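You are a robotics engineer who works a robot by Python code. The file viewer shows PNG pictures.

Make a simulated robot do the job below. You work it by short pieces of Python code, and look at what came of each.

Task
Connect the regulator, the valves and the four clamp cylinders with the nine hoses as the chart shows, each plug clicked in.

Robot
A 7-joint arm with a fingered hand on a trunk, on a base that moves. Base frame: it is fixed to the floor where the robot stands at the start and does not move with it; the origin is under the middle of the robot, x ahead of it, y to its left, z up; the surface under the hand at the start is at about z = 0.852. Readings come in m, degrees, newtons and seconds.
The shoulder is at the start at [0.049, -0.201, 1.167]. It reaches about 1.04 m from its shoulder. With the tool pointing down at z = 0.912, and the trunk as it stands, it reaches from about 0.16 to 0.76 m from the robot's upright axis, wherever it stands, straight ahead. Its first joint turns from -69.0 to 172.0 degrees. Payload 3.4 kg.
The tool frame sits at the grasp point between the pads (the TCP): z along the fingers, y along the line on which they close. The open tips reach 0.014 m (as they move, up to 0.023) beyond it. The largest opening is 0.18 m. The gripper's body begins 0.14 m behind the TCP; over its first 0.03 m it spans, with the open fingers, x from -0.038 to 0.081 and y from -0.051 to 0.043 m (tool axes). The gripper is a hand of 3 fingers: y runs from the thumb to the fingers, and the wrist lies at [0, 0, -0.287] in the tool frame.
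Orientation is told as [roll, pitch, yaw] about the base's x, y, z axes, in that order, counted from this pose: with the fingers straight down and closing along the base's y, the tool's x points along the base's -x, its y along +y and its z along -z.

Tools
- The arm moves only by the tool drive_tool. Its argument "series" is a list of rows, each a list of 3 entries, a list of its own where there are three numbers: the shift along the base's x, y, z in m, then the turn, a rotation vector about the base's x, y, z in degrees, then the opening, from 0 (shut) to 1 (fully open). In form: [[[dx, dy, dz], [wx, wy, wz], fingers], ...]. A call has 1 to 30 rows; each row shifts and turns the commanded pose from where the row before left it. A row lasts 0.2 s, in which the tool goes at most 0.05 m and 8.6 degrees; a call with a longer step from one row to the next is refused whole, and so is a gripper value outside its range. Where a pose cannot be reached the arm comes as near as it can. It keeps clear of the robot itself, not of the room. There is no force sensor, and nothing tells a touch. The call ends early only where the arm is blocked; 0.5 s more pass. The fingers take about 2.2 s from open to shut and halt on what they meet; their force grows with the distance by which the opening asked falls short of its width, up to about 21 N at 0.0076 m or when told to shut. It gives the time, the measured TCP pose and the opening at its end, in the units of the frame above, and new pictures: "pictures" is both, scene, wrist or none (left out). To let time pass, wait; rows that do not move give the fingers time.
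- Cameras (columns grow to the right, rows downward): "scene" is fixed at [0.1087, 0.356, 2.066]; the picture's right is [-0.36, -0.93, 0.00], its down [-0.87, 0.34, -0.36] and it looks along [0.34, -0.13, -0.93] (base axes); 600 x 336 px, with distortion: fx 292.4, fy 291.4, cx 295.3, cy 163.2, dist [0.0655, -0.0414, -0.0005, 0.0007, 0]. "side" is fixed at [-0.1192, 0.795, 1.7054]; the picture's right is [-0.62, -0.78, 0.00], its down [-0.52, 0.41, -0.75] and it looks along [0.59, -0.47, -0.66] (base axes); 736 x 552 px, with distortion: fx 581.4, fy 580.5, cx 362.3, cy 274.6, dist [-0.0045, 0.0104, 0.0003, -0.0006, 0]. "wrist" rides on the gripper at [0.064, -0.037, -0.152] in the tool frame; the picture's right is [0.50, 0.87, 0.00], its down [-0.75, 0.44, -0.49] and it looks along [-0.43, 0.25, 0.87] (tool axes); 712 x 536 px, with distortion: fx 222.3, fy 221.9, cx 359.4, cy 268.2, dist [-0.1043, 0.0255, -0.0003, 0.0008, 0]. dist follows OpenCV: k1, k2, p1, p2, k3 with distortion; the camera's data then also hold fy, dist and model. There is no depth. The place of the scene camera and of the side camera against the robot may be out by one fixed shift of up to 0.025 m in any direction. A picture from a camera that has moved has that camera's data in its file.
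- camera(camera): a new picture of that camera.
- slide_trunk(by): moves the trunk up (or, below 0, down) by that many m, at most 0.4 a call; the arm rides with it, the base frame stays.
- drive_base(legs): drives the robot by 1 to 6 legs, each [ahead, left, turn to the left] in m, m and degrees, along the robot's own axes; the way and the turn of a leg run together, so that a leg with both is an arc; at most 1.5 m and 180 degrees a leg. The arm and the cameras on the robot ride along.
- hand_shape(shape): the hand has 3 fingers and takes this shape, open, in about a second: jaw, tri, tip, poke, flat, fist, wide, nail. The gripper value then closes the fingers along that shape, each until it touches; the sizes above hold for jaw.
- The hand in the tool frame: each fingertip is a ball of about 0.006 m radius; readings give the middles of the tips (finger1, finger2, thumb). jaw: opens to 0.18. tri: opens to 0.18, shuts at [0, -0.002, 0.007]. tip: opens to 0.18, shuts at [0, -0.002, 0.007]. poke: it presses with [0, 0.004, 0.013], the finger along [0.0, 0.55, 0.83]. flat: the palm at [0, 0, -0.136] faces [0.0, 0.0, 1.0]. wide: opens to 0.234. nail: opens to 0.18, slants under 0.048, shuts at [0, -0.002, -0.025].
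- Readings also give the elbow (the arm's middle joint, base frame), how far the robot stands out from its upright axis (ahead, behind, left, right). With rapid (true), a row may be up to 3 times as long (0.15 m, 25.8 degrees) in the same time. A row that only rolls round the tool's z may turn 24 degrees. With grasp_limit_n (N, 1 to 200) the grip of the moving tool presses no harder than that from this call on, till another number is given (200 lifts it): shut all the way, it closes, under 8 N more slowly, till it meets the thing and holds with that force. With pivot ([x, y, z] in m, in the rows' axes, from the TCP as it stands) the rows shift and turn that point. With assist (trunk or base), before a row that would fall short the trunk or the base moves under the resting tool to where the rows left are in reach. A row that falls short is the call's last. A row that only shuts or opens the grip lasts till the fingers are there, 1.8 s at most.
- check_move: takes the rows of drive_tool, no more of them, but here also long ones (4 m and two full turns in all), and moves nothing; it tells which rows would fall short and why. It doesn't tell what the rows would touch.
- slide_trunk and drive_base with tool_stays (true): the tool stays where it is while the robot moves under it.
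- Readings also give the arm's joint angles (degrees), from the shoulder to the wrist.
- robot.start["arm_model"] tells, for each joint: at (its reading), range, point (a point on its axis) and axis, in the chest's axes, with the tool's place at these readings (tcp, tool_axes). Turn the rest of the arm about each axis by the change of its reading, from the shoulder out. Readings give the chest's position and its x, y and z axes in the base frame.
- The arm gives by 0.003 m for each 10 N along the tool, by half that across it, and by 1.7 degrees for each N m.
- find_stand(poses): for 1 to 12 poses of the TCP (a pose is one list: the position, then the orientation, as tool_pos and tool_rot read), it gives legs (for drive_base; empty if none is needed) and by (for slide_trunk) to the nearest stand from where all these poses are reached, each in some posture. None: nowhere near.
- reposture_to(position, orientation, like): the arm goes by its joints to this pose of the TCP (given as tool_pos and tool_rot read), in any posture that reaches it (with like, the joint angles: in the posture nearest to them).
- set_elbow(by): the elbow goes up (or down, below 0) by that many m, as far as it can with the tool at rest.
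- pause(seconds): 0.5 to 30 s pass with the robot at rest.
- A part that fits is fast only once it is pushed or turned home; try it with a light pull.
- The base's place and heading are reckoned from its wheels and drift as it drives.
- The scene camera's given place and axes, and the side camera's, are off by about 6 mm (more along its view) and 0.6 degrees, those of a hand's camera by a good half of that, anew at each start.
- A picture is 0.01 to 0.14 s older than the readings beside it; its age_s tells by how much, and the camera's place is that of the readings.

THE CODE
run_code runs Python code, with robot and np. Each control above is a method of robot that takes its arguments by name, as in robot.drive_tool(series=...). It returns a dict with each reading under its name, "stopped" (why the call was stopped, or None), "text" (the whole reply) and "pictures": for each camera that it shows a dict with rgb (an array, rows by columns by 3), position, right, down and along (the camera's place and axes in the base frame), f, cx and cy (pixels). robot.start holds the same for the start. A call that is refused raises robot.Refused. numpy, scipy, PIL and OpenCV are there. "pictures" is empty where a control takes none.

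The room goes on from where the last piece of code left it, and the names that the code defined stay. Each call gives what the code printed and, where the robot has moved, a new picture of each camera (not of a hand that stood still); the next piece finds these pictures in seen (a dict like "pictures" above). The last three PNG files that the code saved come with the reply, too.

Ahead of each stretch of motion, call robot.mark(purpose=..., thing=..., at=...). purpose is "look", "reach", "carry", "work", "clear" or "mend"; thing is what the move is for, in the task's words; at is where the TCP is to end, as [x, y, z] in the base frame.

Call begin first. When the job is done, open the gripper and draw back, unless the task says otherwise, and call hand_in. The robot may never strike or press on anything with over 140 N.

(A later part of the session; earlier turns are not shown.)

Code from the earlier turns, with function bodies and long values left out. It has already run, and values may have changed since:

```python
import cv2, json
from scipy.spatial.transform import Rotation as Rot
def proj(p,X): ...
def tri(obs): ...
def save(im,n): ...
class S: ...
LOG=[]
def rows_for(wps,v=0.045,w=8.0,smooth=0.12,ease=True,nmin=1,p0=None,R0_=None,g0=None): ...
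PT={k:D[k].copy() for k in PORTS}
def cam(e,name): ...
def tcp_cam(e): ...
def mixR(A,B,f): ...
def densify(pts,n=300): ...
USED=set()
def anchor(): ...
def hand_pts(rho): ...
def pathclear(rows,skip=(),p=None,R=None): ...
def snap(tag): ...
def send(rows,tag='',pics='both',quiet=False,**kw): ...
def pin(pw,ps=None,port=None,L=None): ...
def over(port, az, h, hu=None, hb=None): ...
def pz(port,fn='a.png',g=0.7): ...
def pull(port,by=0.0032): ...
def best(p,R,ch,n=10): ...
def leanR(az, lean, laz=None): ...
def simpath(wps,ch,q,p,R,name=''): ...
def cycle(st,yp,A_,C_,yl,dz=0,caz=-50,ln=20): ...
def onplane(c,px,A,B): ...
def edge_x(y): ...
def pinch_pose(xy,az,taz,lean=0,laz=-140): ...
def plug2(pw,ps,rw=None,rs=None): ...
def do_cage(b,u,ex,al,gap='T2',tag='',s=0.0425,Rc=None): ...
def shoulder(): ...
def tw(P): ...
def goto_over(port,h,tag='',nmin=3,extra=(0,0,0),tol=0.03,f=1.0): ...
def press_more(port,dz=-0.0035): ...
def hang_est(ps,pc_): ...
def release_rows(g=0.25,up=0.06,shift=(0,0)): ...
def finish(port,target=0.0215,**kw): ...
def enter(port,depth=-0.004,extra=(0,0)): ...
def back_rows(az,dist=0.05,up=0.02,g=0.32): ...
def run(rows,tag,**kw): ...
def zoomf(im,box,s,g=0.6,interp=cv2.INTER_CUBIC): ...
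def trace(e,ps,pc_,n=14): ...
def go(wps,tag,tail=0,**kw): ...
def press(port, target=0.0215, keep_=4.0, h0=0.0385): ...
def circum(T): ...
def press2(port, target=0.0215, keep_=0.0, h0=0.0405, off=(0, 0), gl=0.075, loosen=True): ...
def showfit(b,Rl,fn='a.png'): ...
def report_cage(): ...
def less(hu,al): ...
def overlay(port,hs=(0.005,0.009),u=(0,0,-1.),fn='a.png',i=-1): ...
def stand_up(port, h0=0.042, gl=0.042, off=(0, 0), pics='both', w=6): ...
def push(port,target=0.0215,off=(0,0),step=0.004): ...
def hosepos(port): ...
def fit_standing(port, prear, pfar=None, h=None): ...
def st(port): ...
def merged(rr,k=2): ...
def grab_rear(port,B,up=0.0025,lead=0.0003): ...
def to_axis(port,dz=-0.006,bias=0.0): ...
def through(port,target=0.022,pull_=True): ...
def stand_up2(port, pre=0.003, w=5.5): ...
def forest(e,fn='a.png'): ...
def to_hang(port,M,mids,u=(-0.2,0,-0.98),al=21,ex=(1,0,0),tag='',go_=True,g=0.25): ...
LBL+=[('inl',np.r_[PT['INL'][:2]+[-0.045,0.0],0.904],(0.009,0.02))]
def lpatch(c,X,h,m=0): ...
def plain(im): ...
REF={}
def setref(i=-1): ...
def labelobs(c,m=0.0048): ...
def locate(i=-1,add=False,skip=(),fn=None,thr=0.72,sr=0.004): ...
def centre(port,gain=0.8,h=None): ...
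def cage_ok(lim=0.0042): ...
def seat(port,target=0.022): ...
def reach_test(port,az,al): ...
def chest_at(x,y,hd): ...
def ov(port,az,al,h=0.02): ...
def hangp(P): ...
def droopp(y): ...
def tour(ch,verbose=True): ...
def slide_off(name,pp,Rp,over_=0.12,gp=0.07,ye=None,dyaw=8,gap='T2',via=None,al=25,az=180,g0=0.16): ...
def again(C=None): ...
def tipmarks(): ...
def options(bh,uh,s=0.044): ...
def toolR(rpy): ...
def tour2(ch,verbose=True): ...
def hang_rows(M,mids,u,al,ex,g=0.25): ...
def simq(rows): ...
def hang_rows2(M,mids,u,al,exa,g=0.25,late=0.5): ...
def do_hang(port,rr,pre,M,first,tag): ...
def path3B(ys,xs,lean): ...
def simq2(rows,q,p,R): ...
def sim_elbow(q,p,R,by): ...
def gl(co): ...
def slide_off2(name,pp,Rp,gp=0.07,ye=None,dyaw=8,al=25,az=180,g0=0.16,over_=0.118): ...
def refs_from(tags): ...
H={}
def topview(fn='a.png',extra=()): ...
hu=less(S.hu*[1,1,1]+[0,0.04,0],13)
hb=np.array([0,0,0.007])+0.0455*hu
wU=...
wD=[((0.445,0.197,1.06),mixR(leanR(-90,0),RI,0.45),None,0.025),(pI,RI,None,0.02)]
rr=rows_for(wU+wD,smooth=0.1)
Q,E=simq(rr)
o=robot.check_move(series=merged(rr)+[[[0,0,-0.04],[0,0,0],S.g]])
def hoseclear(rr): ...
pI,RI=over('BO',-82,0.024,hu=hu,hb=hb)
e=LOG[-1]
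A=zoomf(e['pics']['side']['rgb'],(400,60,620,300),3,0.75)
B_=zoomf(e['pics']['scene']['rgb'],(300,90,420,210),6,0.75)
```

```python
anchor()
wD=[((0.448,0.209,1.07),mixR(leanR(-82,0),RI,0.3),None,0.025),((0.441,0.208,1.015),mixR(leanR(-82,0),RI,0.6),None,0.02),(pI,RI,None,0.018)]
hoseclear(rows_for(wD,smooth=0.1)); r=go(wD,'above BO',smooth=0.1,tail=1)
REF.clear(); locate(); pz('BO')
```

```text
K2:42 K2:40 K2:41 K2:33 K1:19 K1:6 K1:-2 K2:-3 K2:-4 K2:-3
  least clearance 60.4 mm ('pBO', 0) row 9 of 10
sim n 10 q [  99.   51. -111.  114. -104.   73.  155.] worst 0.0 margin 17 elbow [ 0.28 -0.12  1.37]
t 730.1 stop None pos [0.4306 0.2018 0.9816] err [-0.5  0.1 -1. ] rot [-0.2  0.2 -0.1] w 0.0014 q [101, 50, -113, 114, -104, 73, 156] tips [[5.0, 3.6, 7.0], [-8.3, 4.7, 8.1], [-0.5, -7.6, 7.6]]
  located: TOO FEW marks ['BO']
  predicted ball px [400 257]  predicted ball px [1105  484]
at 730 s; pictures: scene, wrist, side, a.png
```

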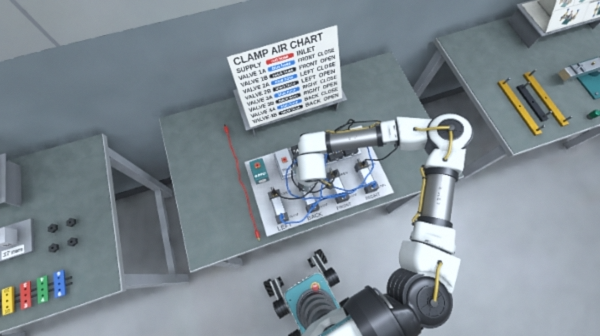

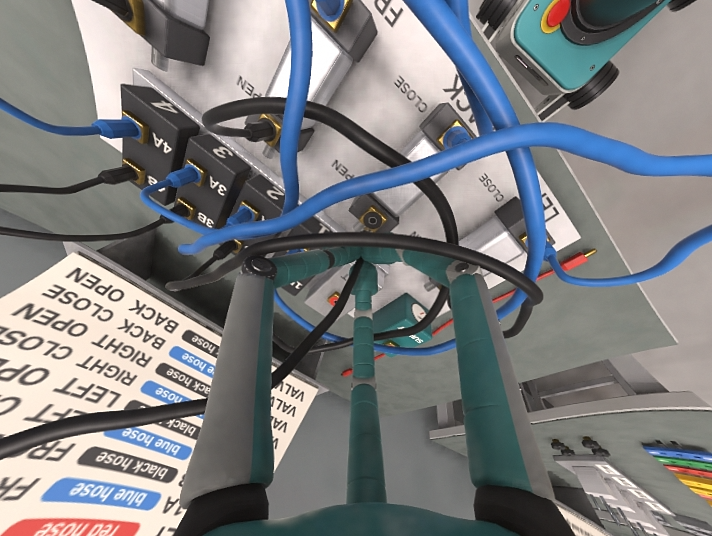

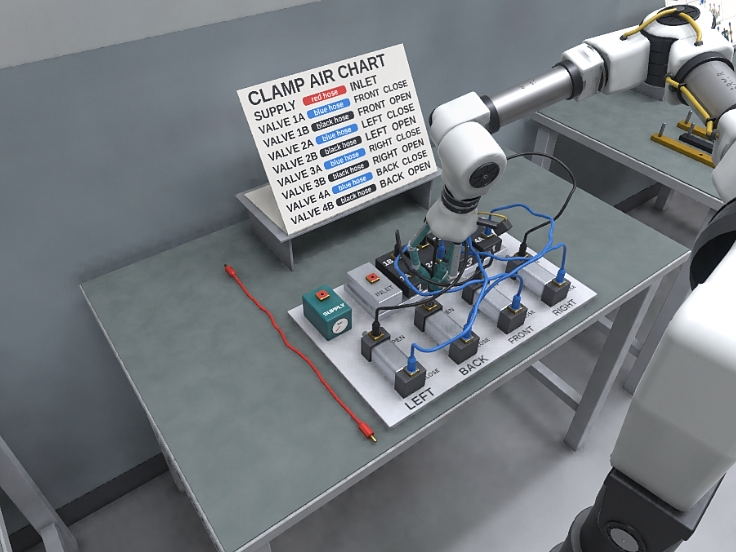

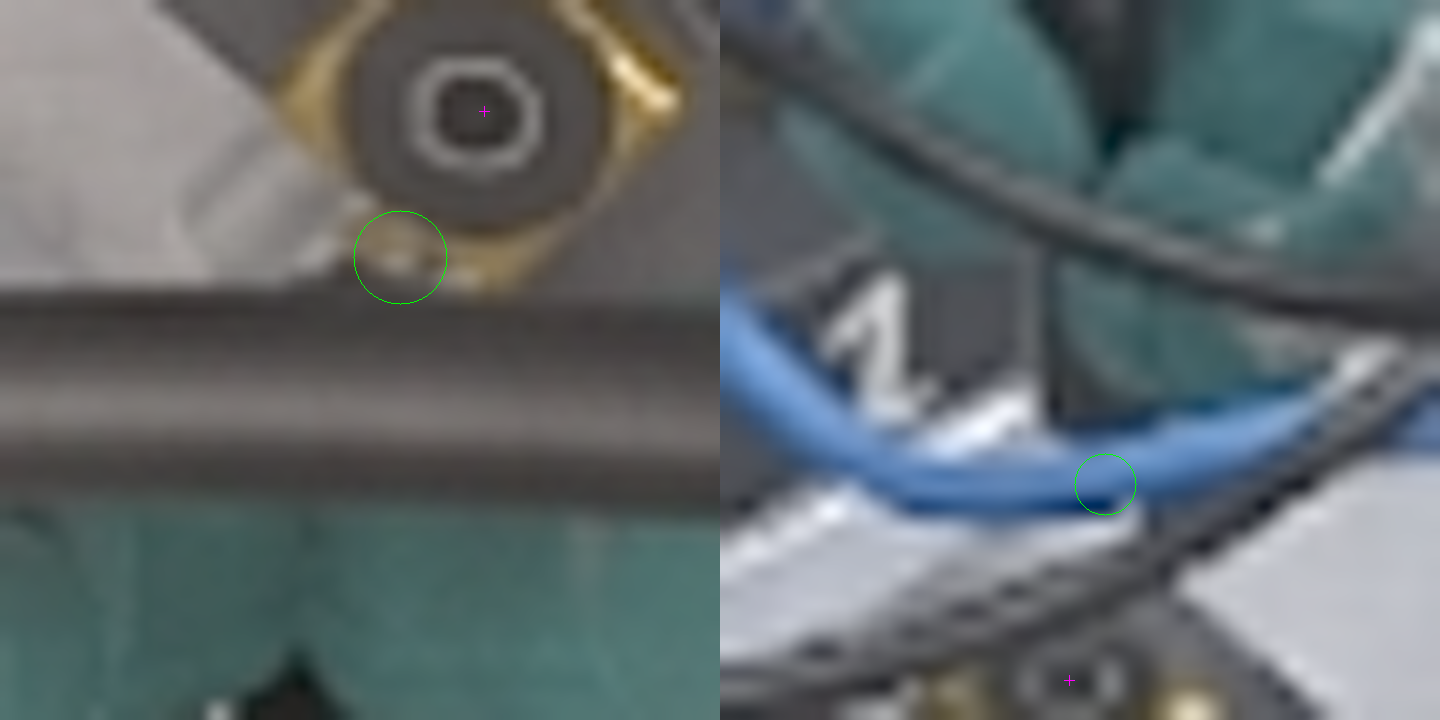

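```python
idx={e['tag']:i for i,e in enumerate(LOG)}
print([t for t in idx if t.startswith('above')]); print([n for n,_,_ in LBL])
refs_from([t for t in ['above LO','above RO','above BC','above LC','above FC'] if t in idx and 'cam' in LOG[idx[t]]]); locate(); pz('BO')
e=LOG[-2]; c=e['cam']; p,R=e['tcp']; ball=p+R@S.hb; out=[]; bx=[]
for c_,hw,s_ in ((c,24,15),(cam(e,'side'),18,20)):
    m=proj(c_,ball)[0].astype(int); b_=(int(m[0]-hw),int(m[1]-hw),int(m[0]+hw),int(m[1]+hw)); bx.append((b_[0],b_[1],s_)); im=zoomf(c_['rgb'],b_,s_,0.7)
    q_=np.round((proj(c_,ball)[0]+.5-b_[:2])*s_-.5).astype(int); cv2.circle(im,tuple(int(v) for v in q_),int(0.003*c_['f']/((ball-c_['position'])@c_['along'])*s_),(0,255,0),1); print(q_)
    for t in np.array(e['r']['fingertips']):
        q_=np.round((proj(c_,p+R@t)[0]+.5-b_[:2])*s_-.5).astype(int); cv2.circle(im,tuple(int(v) for v in q_),int(0.006*c_['f']/((p-c_['position'])@c_['along'])*s_),(255,0,255),1)
    out.append(im)
save(np.hstack(out),'b.png')
```

```text
['above 1B', 'above FO', 'above b1', 'above 3A', 'above RC', 'above b2', 'above 1A', 'above FC', 'above b3', 'above LC', 'above 2A', 'above b4', 'above 4A', 'above BC', 'above k2', 'above LO', 'above 2B', 'above RO', 'above 3B', 'above 4B', 'above BO']
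['LCn1', 'LCn2', 'LCc', 'BCn1', 'BCn2', 'BCc', 'FCn1', 'FCn2', 'FCc', 'RCn1', 'RCn2', 'RCc', 'LOo', 'BOo', 'FOo', 'ROo', '1Al', '2Al', '3Al', '4Al', '1Bl', '2Bl', '3Bl', '4Bl', 'inl']
  label references ['LOo', 'BOo', '1Al', '1Bl', '2Bl', 'inl']
  label references ['BCc', 'FCn2', 'FCc', 'RCn1', 'FOo', '4Al', '4Bl']
  label references ['BCn1', 'BCn2', 'BCc', 'FCn1', 'FCn2', 'FCc', 'RCn1', 'inl']
  label references ['LCc', 'BCc', 'LOo', 'BOo']
  label references ['BCn1', 'BCn2', 'FCn1', 'FCn2', 'FCc', 'RCn1', 'RCn2', 'FOo', '4Al', '4Bl']
  located with BO 4Al res 0.02 tcp-S.p [-0.9 -0.3 -0.3] rot [-0.05  0.15 -0.15]
  predicted ball px [400 257]  predicted ball px [1105  470]
[370 377]
[374 383]
at 730 s; pictures: a.png, b.png
```

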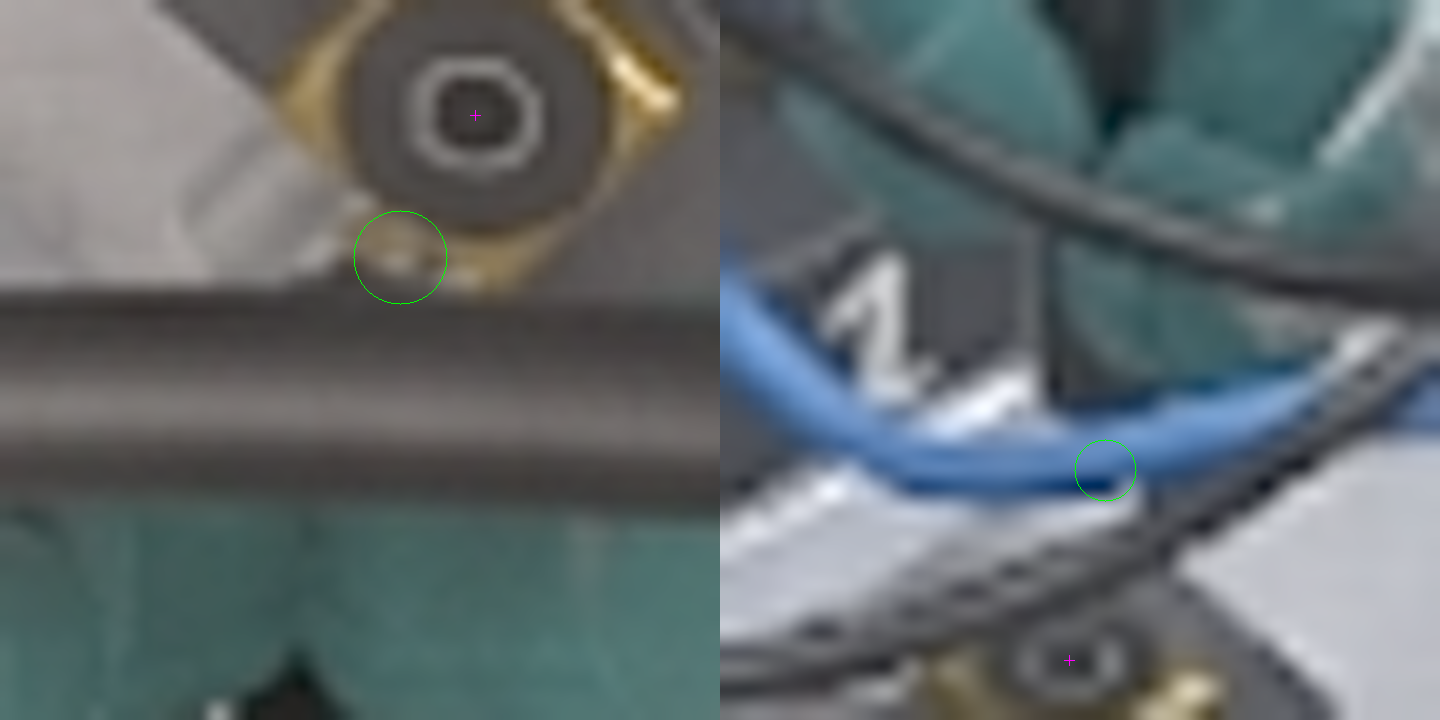

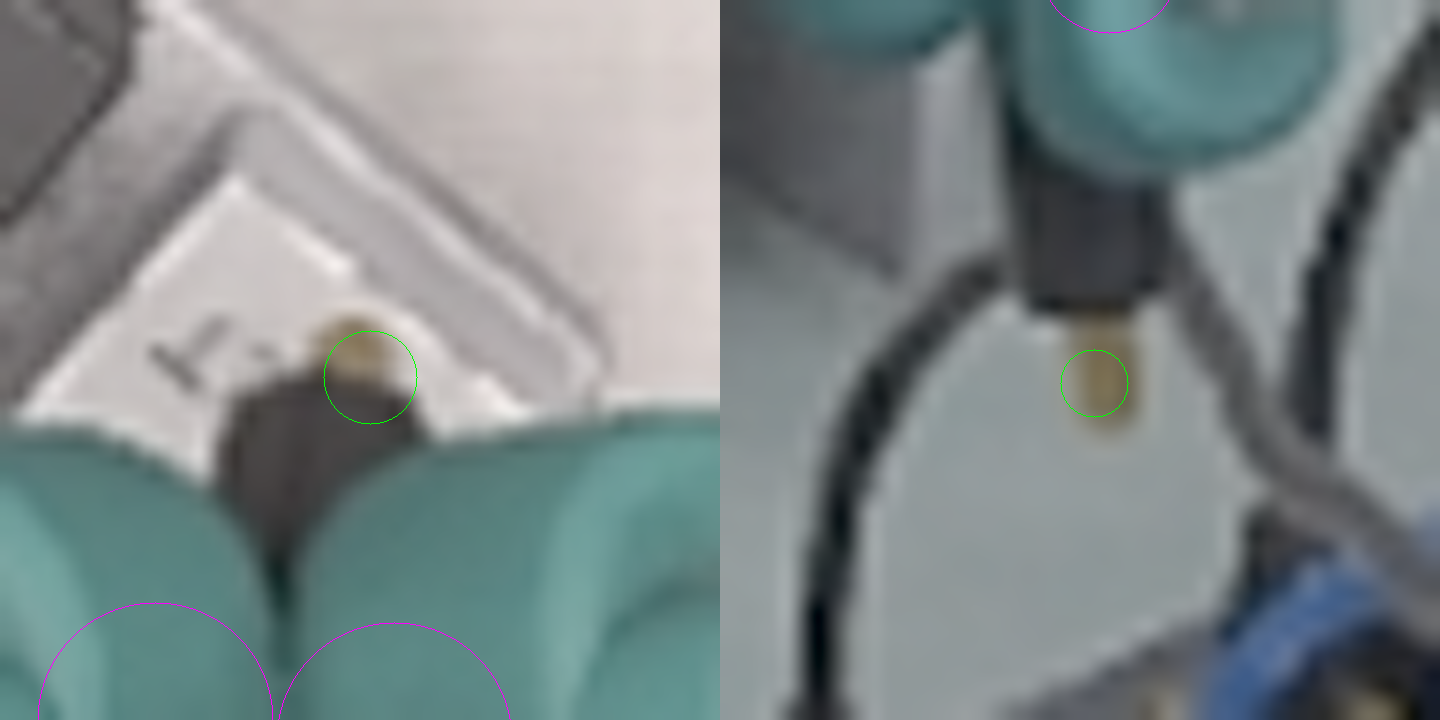

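```python
e=LOG[-2]; p,R=e['tcp']; px=lambda q,b:(np.array(q,float)+.5)/b[2]-.5+b[:2]
A,ra=tri([(e['cam'],px((354,358),bx[0])),(cam(e,'side'),px((1107-720,407),bx[1]))]); hb_=R.T@(A-p); c0=np.array(e['r']['fingertips']).mean(0)*[0.5,0.5,1]; print(hb_*1e3,np.linalg.norm(hb_-c0)*1e3,ra)
setref(); 
for L in (0.045,0.0465): pin((399,257),L=L,port='BO')
e=LOG[-1]; save(zoomf(e['cam']['rgb'],(350,210,385,245),20,0.5),'b.png')
```

```text
[ 9.0962  0.2666 53.9598] 47.402673240337485 [array([ 0.1, -0.6]), array([-0.3, -0.2])]
  label references ['LCc', 'BCc', 'FOo', '3Al', '4Al', '2Bl', '3Bl']
  hb [ 8.6  1.4 51.6] L 45.0 hu [0.206 0.03  0.978] alpha 12.0 res 0 axis [ 0.011 -0.045 -0.999] ball-port [ 0.3 -2.2 23.8]
  hb [ 8.2  1.8 53.2] L 46.5 hu [0.189 0.036 0.981] alpha 11.1 res 0 axis [ 0.026 -0.037 -0.999] ball-port [ 1.1 -1.8 22.3]
at 730 s; pictures: b.png
```

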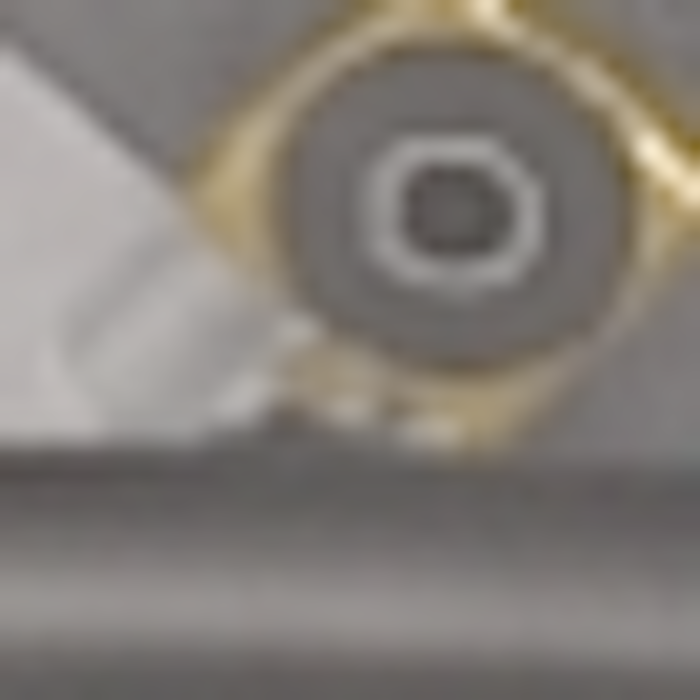

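```python
print((np.array([366.5,228.65])+.5-S.bx[0][:2])*15-.5)
pin((386,240),L=0.0462,port='BO')
goto_over('BO',0.006,f=0.8)
```

```text
[389.5  241.75]
  hb [ 8.8  0.4 52.8] L 46.2 hu [0.205 0.006 0.979] alpha 11.8 res 0 axis [ 0.015 -0.068 -0.998] ball-port [ 0.5 -3.3 22.6]
t 731.1 stop None pos [0.4306 0.2013 0.9643] err [ 0.3 -0.4 -1.5] rot [-0.2  0.2  0.1] w 0.0014 q [98, 52, -113, 114, -104, 69, 154] tips [[5.0, 3.6, 7.0], [-8.3, 4.7, 8.1], [-0.5, -7.6, 7.6]]
  located with BCc FOo 3Al 4Al 3Bl res 0.44 tcp-S.p [-0.1 -0.4  0.1] rot [-0.24  0.05 -0.02]
  ball-port [-0.1 -0.6  6.1] axis [ 0.002 -0.018 -1.   ]
  predicted ball px [401 255]  predicted ball px [1099  493]
at 731 s; pictures: scene, wrist, side, a.png
```

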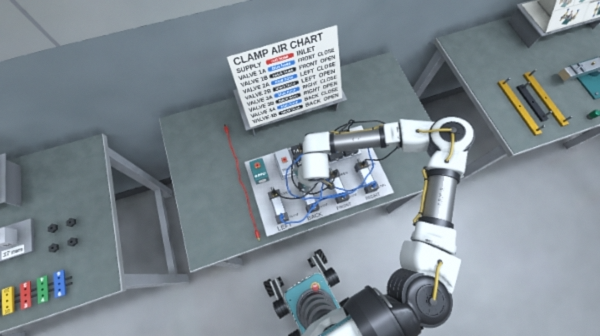

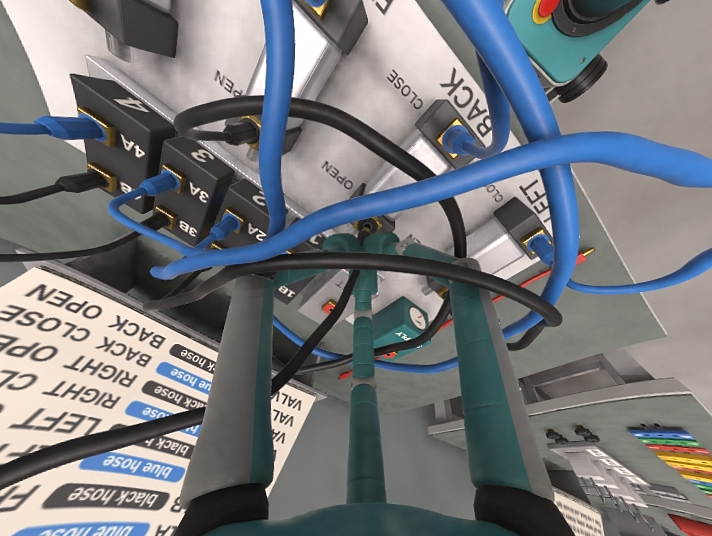

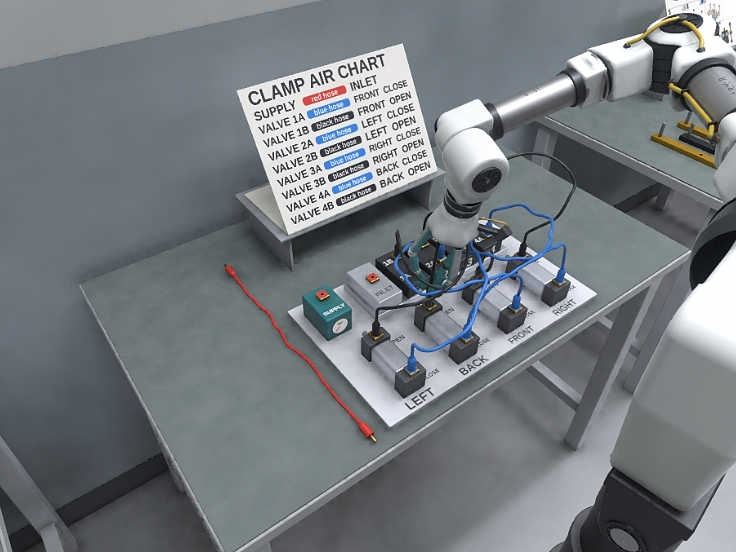

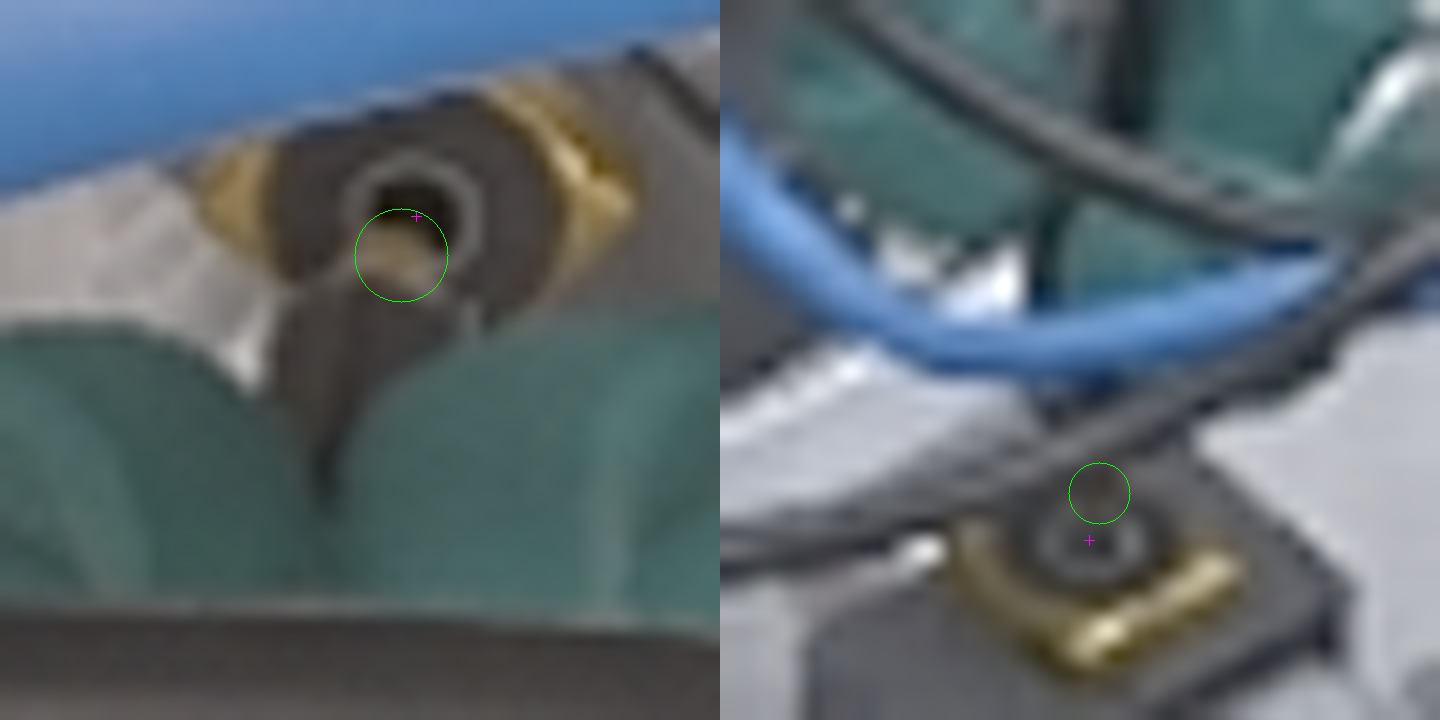

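```python
pin((396,263),L=0.0462,port='BO')
robot.mark(purpose='work',thing='press black plug into BACK OPEN',at=(PT['BO']+[0,0,0.038]).tolist())
enter('BO',depth=-0.007); print((np.array(S.r['fingertips'])*1e3).round(1).tolist()); pz('BO')
```

```text
hb [ 8.2  0.4 52.9] L 46.2 hu [0.191 0.007 0.982] alpha 11.0 res 0 axis [ 0.016 -0.015 -1.   ] ball-port [ 0.5 -0.5  6.1]
  located with BCc FOo 3Al 4Al 3Bl res 0.38 tcp-S.p [0.8 1.8 1.2] rot [ 0.02 -0.14 -0.01]
  entered: ball-port [ 1.   1.8 -5.8] give 1.2
[[5.0, 3.6, 7.0], [-9.0, 5.3, 7.8], [-0.5, -7.6, 7.6]]
  predicted ball px [396 263]  predicted ball px [1084  485]
at 733 s; pictures: scene, wrist, side, a.png
```

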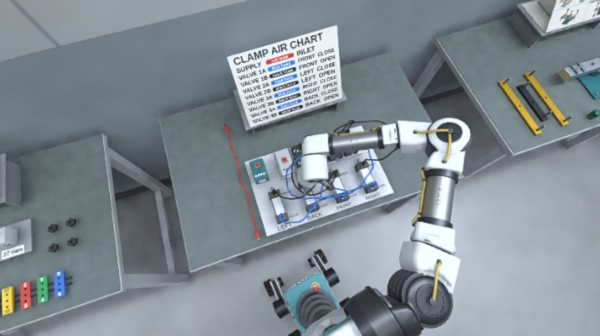

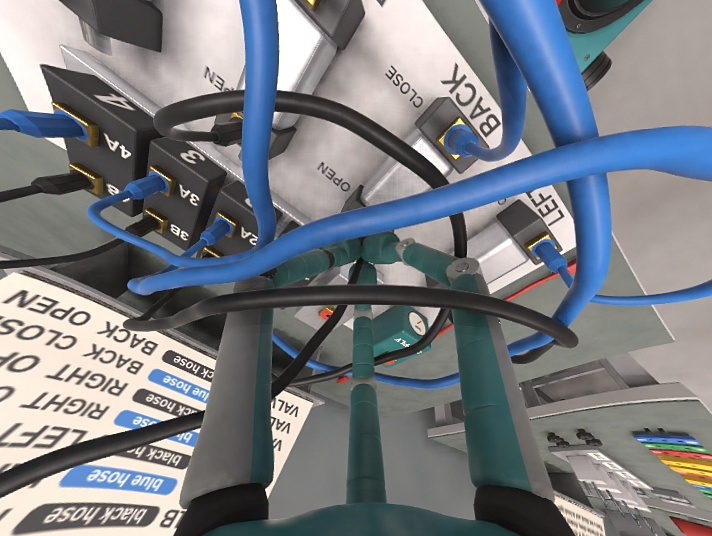

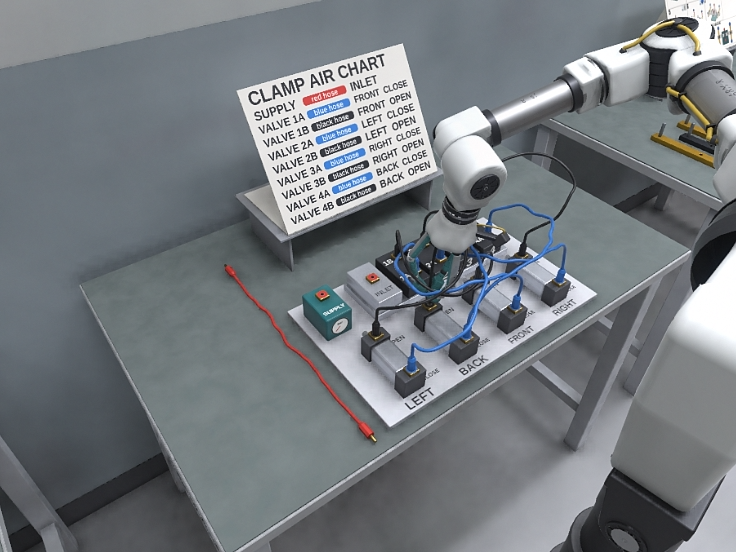

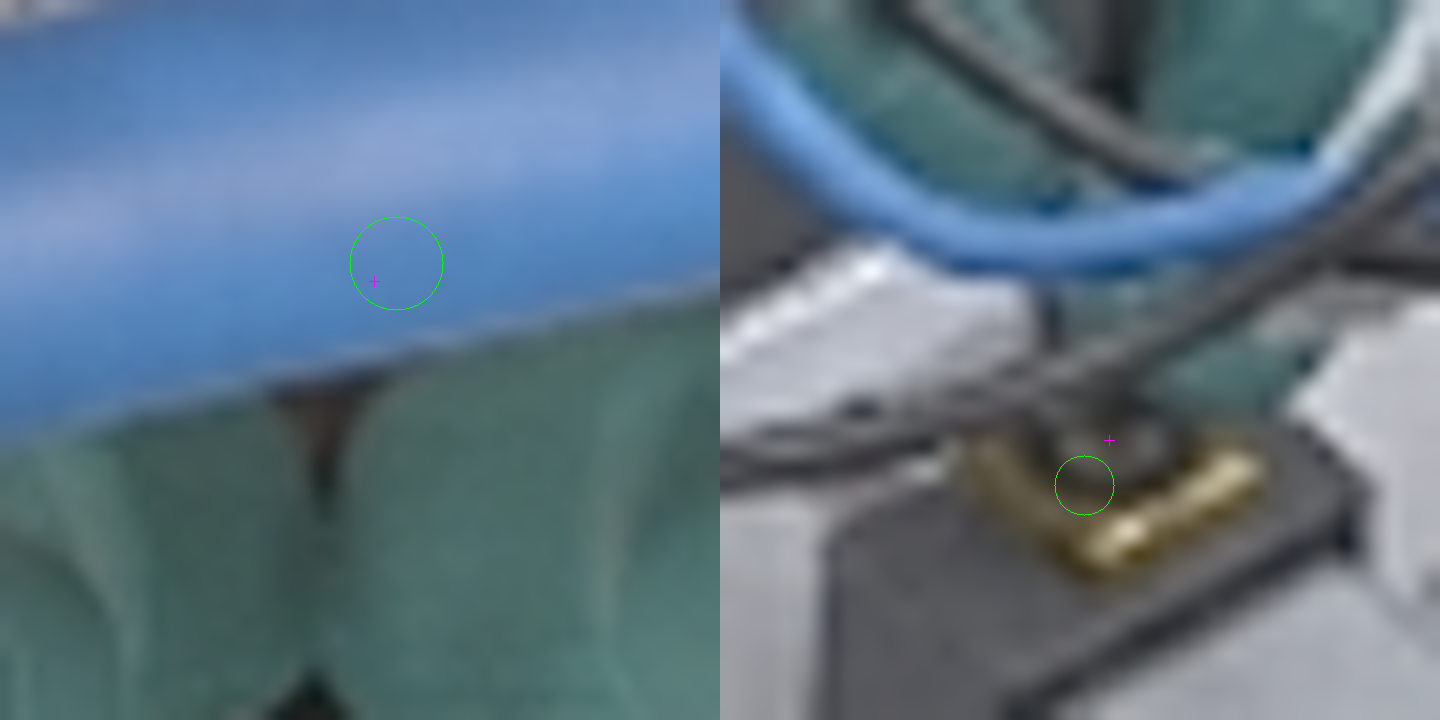

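```python
seat('BO')
```

```text
located with 3Al 4Al res 0.11 tcp-S.p [2.  2.3 1.3] rot [ 0.46 -0.32 -0.1 ]
  hose [ 1.9  1.  38.5] tips [-1.   0.5 39.1] give 1.3 [[4.9, 2.0, 7.3], [-9.0, 5.3, 7.8], [-0.5, -7.6, 7.6]] circ [-2.9  0.1] 8.0
  located with SUP INL BCc 3Al 4Al 3Bl res 0.58 tcp-S.p [1.9 2.5 2.9] rot [ 0.37 -0.46 -0.04]
  hose [ 0.1  0.3 31.9] tips [-3.  -0.3 32.7] give 2.9 [[4.9, 2.0, 7.3], [-8.7, 6.2, 8.3], [-0.5, -7.6, 7.6]] circ [-3.1  0.2] 8.2
  located with SUP BCc 3Al 4Al 3Bl res 0.31 tcp-S.p [2.3 2.6 9.1] rot [ 0.5  -0.65 -0.11]
  hose [ 0.6 -0.6 31.3] tips [-2.6 -0.5 31.1] give 9.1 [[4.8, 1.9, 6.1], [-9.2, 5.3, 7.6], [0.1, -8.2, 6.8]] circ [-3.2 -0.5] 8.4
  located with SUP BCc 3Al 4Al 3Bl res 0.28 tcp-S.p [ 2.6  0.6 -3. ] rot [ 0.31 -0.16 -0.04]
  pulled: tips [-2.4 -2.5 33.6] give -3.0 mm
[[5.0, 2.0, 8.2], [-9.1, 6.6, 7.9], [-0.2, -6.9, 8.1]]
at 737 s; pictures: scene, wrist, side, b.png, a.png
```

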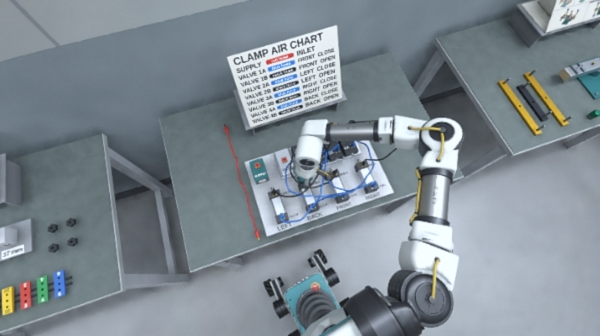

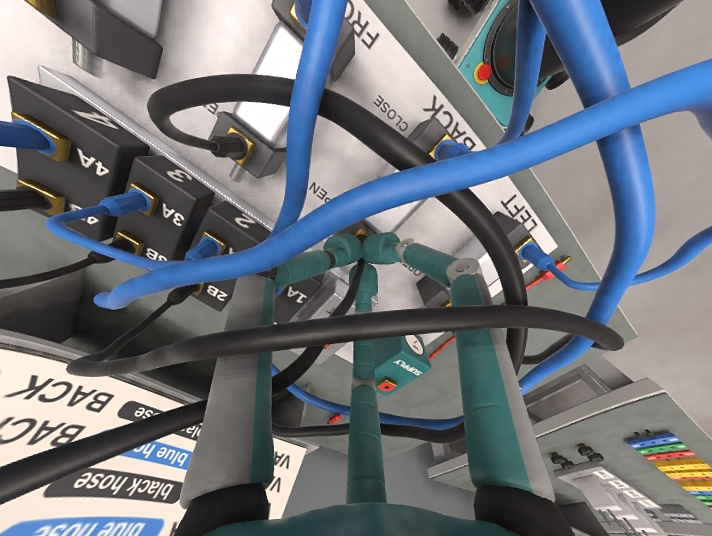

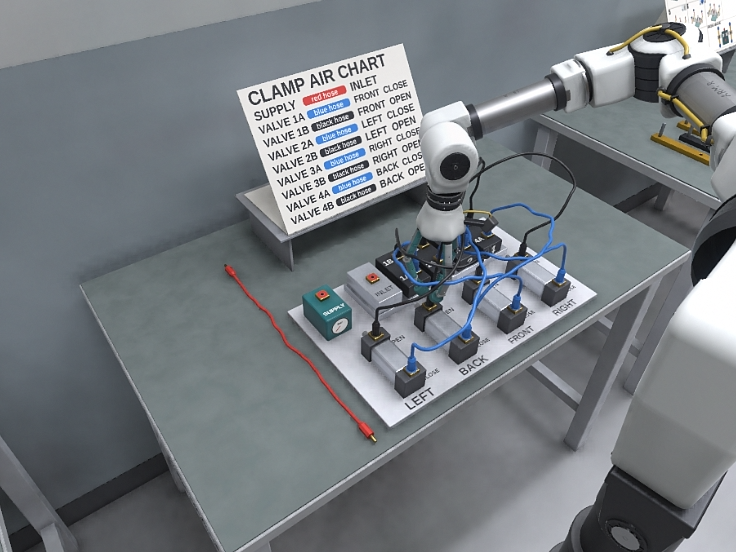

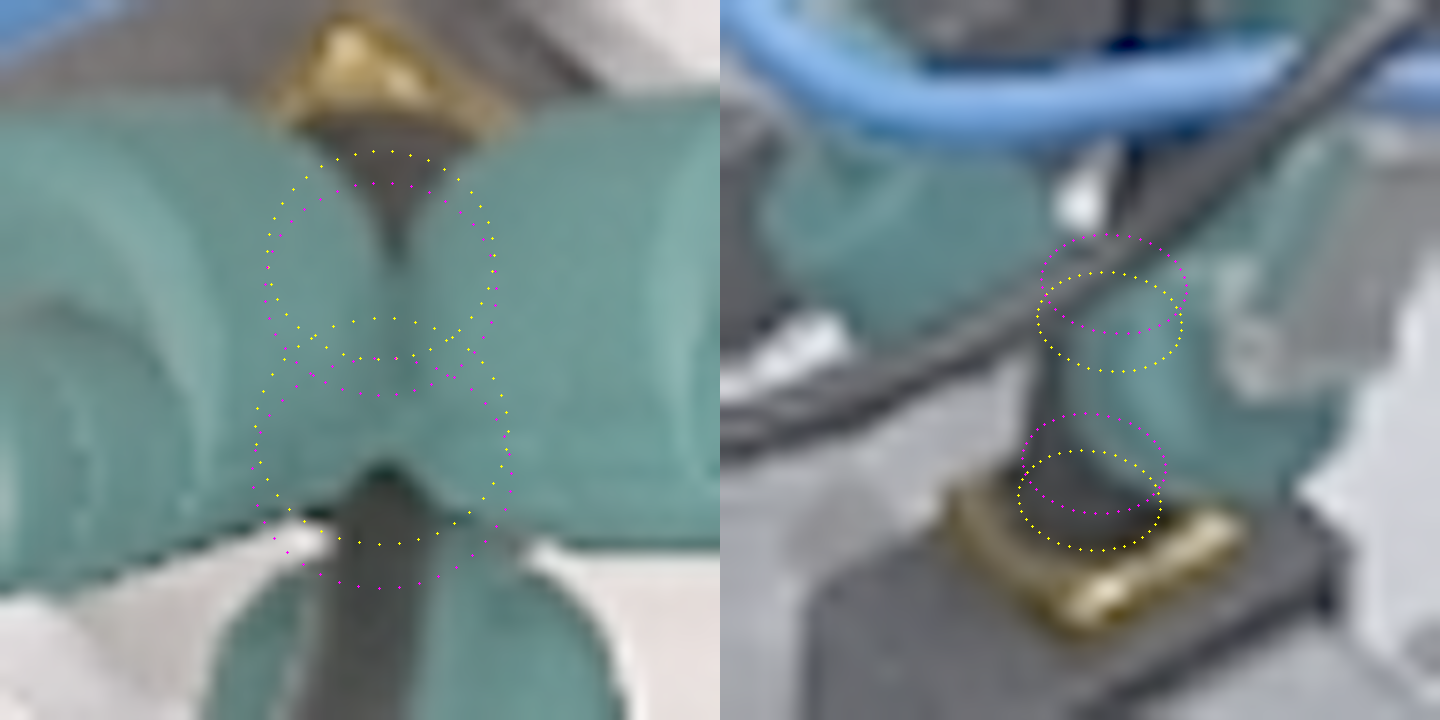

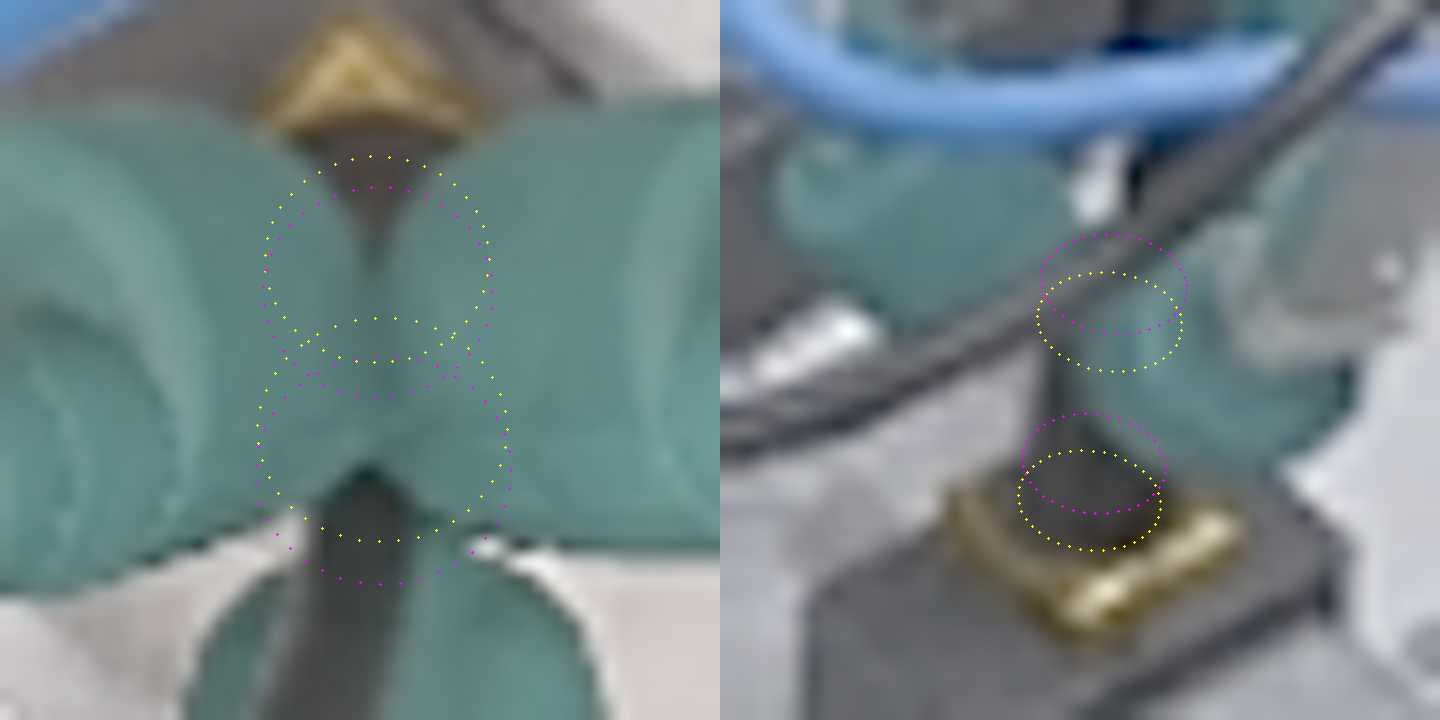

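```python
USED.add('BO'); anchor(); xyR=(0.2925,0.451)
for taz in (-85,-78,-70):
    pp,Rp=pinch_pose(xyR,179,taz); pre=pp+[0,0,0.035]
    rows,p1=release_rows(g=0.2,shift=(-0.002,0.002))
    wps=[(p1+[0.0,0.008,0.05],S.R,0.2,0.02),((0.437,0.212,1.11),S.R,0.18,0.025),((0.42,0.27,1.175),leanR(-80,0),0.16),((0.34,0.44,1.11),leanR(taz,0),0.16),(pre+[0.002,0,0.05],Rp,0.16),(pre,Rp,0.16,0.025)]
    rr=rows+rows_for(wps,p0=p1,g0=0.2,smooth=0.1); r2=rr+[[[0,0,-0.035],[0,0,0],0.16]]; Q,E=simq(r2); o=robot.check_move(series=merged(r2)); print(taz,len(rr),E.max().round(4),Q.min(0).round(),Q.max(0).round(),Q[-1].round(),o['text'][:100].split('\n')[0])
hoseclear(rr); pathclear(rr); print(S.r['joint angles'])
```

```text
-85 23 0.0002 [  94.   -6. -145.   93.  -91.   35.  141.] [ 112.   50. -101.  103.  -67.   90.  172.] [ 106.   -6. -145.   93.  -67.   35.  172.] every row is in reach
-78 23 0.0002 [  85.   11. -115.   93.  -97.   64.  141.] [ 110.   50. -101.  103.  -74.   90.  171.] [  85.   11. -115.   93.  -97.   64.  170.] every row is in reach
-70 23 0.0002 [  85.   11. -115.   93.  -97.   64.  141.] [ 110.   50. -101.  103.  -74.   90.  163.] [  85.   11. -115.   93.  -97.   64.  162.] every row is in reach
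K1:-1 K1:-3 K1:-4 K2:-3 K2:-6 K2:-4 K2:-1 K1:3 K1:16 K1:36 K1:63 K1:86 K1:93 B2:101 K2:111 K2:127 B3:127 B3:103 B3:80 B3:63 B3:56 B3:50 B3:49
  least clearance 25.1 mm ('pBO', 24) row 0 of 23
[94.0, 49.8, -111.7, 102.2, -91.6, 70.9, 141.7]
at 737 s; pictures: scene, wrist, side
```

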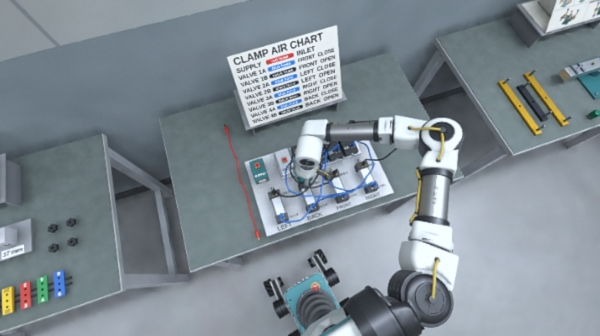

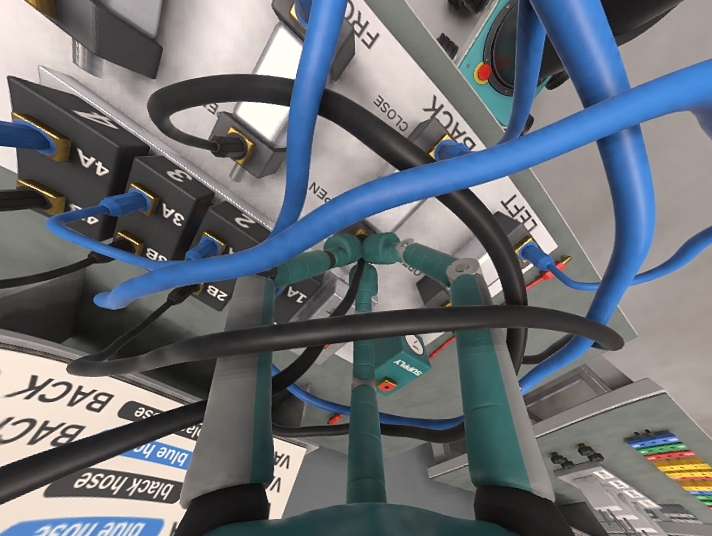

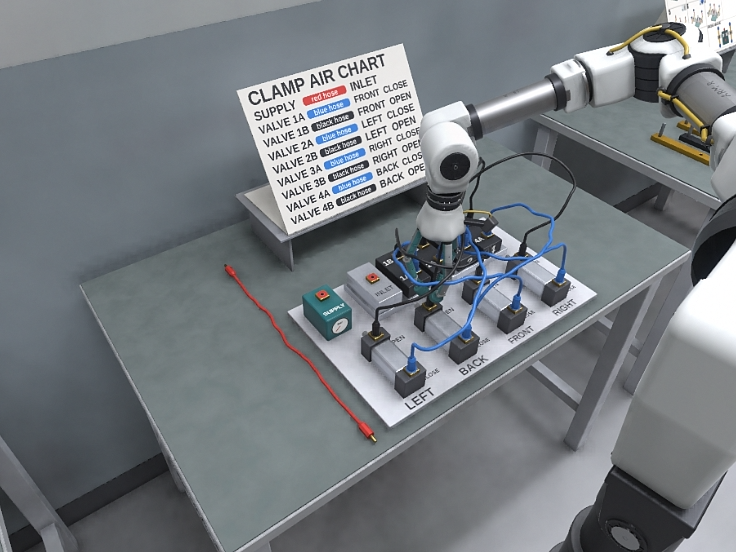

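```python
taz=-76; pp,Rp=pinch_pose(xyR,179,taz); pre=pp+[0,0,0.035]
rows,p1=release_rows(g=0.2,shift=(-0.002,0.002))
robot.mark(purpose='clear',thing='plug in BACK OPEN',at=[0.425,0.25,1.17])
rr=rows+rows_for([(p1+[0.0,0.008,0.05],S.R,0.2,0.02),((0.437,0.212,1.11),S.R,0.2,0.025),((0.425,0.25,1.17),leanR(-80,0),0.18,0.035)],p0=p1,g0=0.2,smooth=0.1)
send(rr,'out of BO'); forest(LOG[-1],'b.png')
```

```text
STOPPED t: 739.4
tool_pos: [0.4313, 0.2021, 1.0279]
tool_rot: [1.0, 3.5, 7.3]
gripper_width: 0.0306
shape: jaw
fingertips: [[0.0248, 0.012, 0.0078], [-0.0188, 0.0166, 0.0076], [0.0, -0.0208, 0.0076]]
joint angles: [100.6, 49.3, -108.0, 101.0, -82.4, 80.7, 140.2]
elbow: [0.2877, -0.0994, 1.3819]
joints allow a turn about the tool's z of: [30.0, -310.0]
trunk travel left (down, up): [-0.446, 0.096]
robot x, y, heading: [-0.0667, 0.33, 7.6]
stands out: [0.6, 0.278, 0.256, 0.566]
chest position: [-0.0595, 0.3151, 1.3414]
chest axes: [[0.9908, 0.1354, -0.0087], [-0.1353, 0.9908, 0.0097], [0.0099, -0.0085, 
t 739.4 stop stopped in row 10: the arm was blocked; the commanded pose is now the measured one pos [0.4313 0.2012 1.0279] err [   6.3  -48.8 -142.1] rot [ 0.5  3.6 -2.8] w 0.0306 q [101, 49, -108, 101, -82, 81, 140] tips [[24.8, 12.0, 7.8], [-18.8, 16.6, 7.6], [0.0, -20.8, 7.6]]
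at 740 s; pictures: scene, wrist, side, b.png
```

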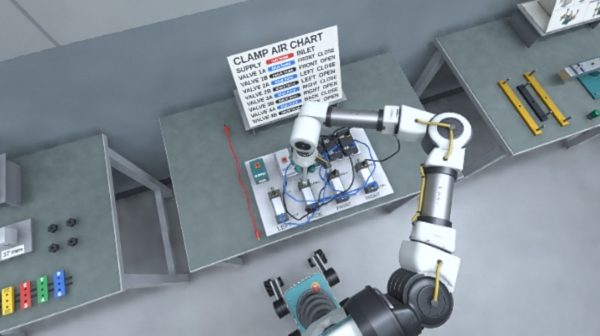

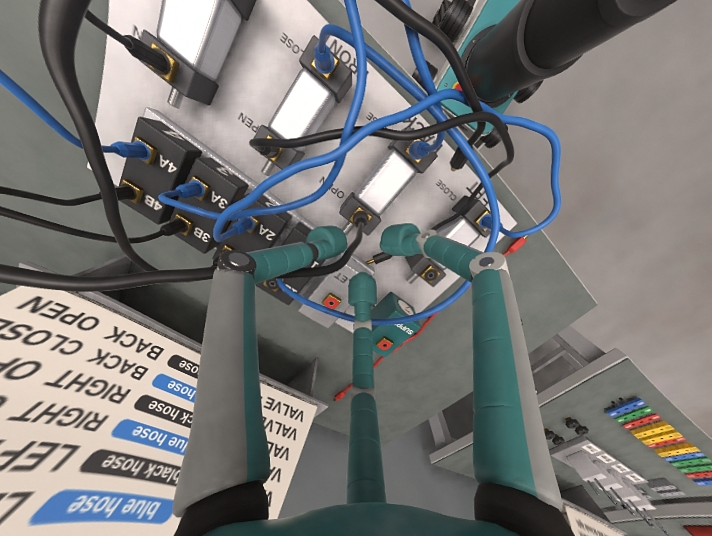

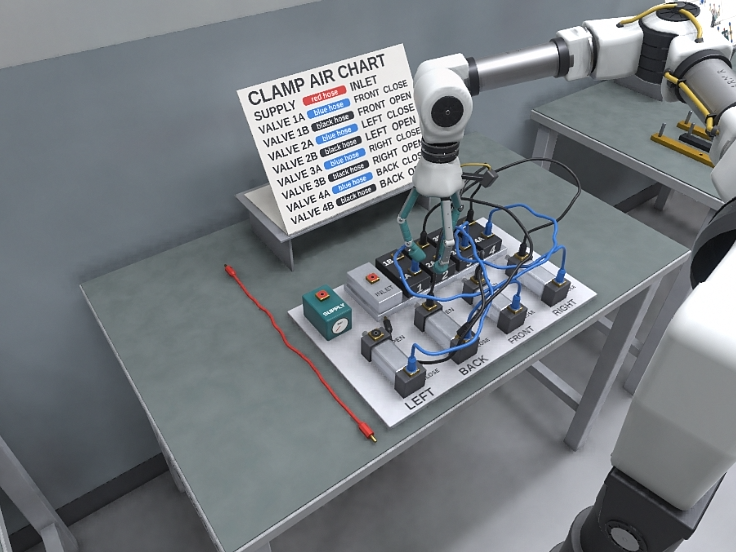

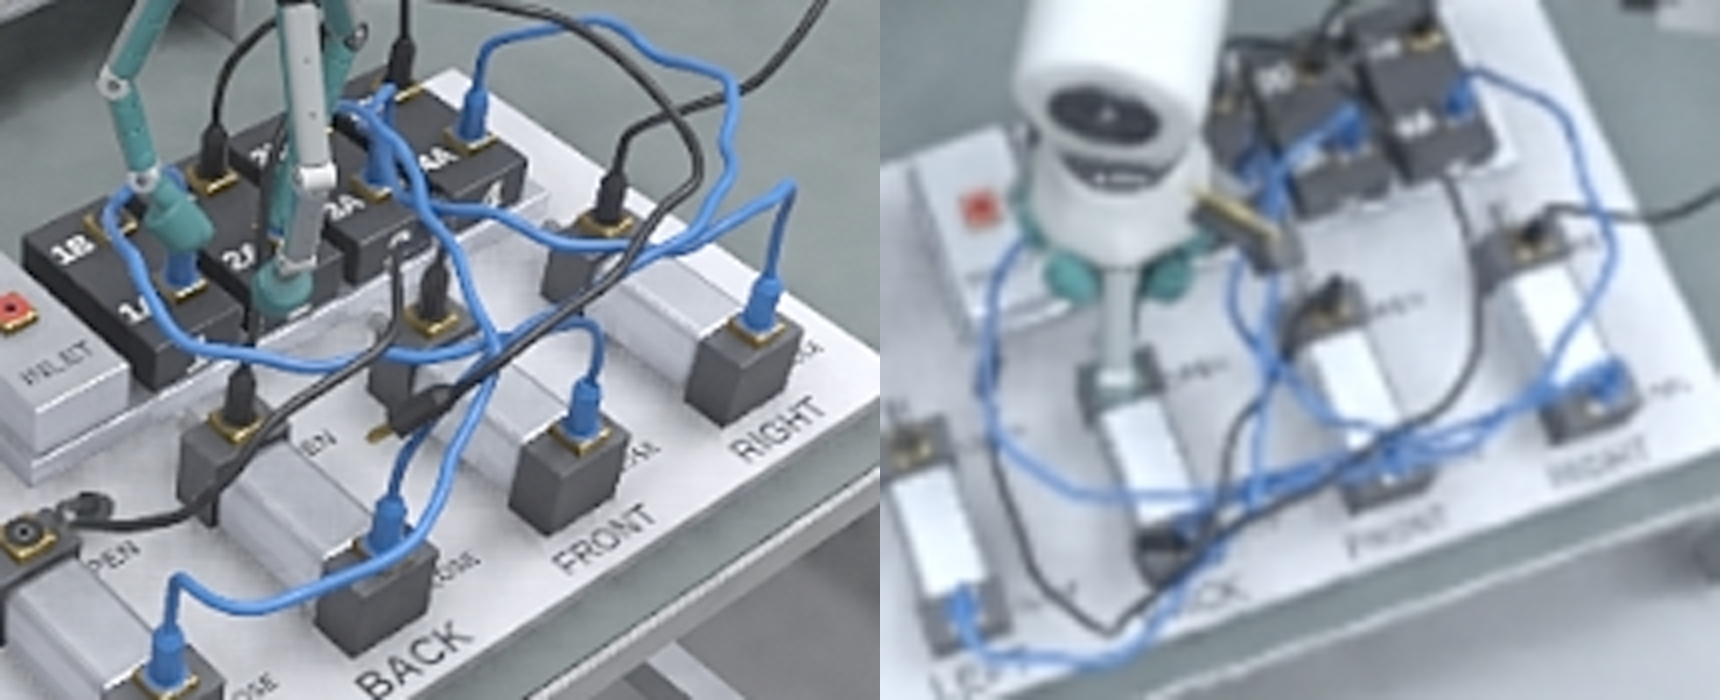

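```python
import time
time.sleep(1.0); e=snap('after mishap'); e['cam']=cam(e,'wrist'); e['tcp']=tcp_cam(e)
save(zoomf(e['pics']['side']['rgb'],(290,170,600,430),5,0.75),'a.png'); save(zoomf(e['pics']['scene']['rgb'],(240,110,410,250),8,0.75),'b.png'); save(zoomf(e['pics']['wrist']['rgb'],(100,0,600,400),3,0.8),'c.png')
print(S.r['text'][-700:]); print(S.p,S.g)
```

```text
t: 739.4
tool_pos: [0.4313, 0.2021, 1.0279]
tool_rot: [1.0, 3.5, 7.3]
gripper_width: 0.0306
shape: jaw
fingertips: [[0.0248, 0.012, 0.0078], [-0.0188, 0.0166, 0.0076], [0.0, -0.0208, 0.0076]]
joint angles: [100.6, 49.3, -108.0, 101.0, -82.4, 80.7, 140.2]
elbow: [0.2877, -0.0994, 1.3819]
joints allow a turn about the tool's z of: [30.0, -310.0]
trunk travel left (down, up): [-0.446, 0.096]
robot x, y, heading: [-0.0667, 0.33, 7.6]
stands out: [0.6, 0.278, 0.256, 0.566]
chest position: [-0.0595, 0.3151, 1.3414]
chest axes: [[0.9908, 0.1354, -0.0087], [-0.1353, 0.9908, 0.0097], [0.0099, -0.0085, 0.9999]]
stopped in row 10: the arm was blocked; the commanded pose is now the measured one
[0.4313 0.2012 1.0279] 0.18
at 741 s; pictures: a.png, b.png, c.png
```

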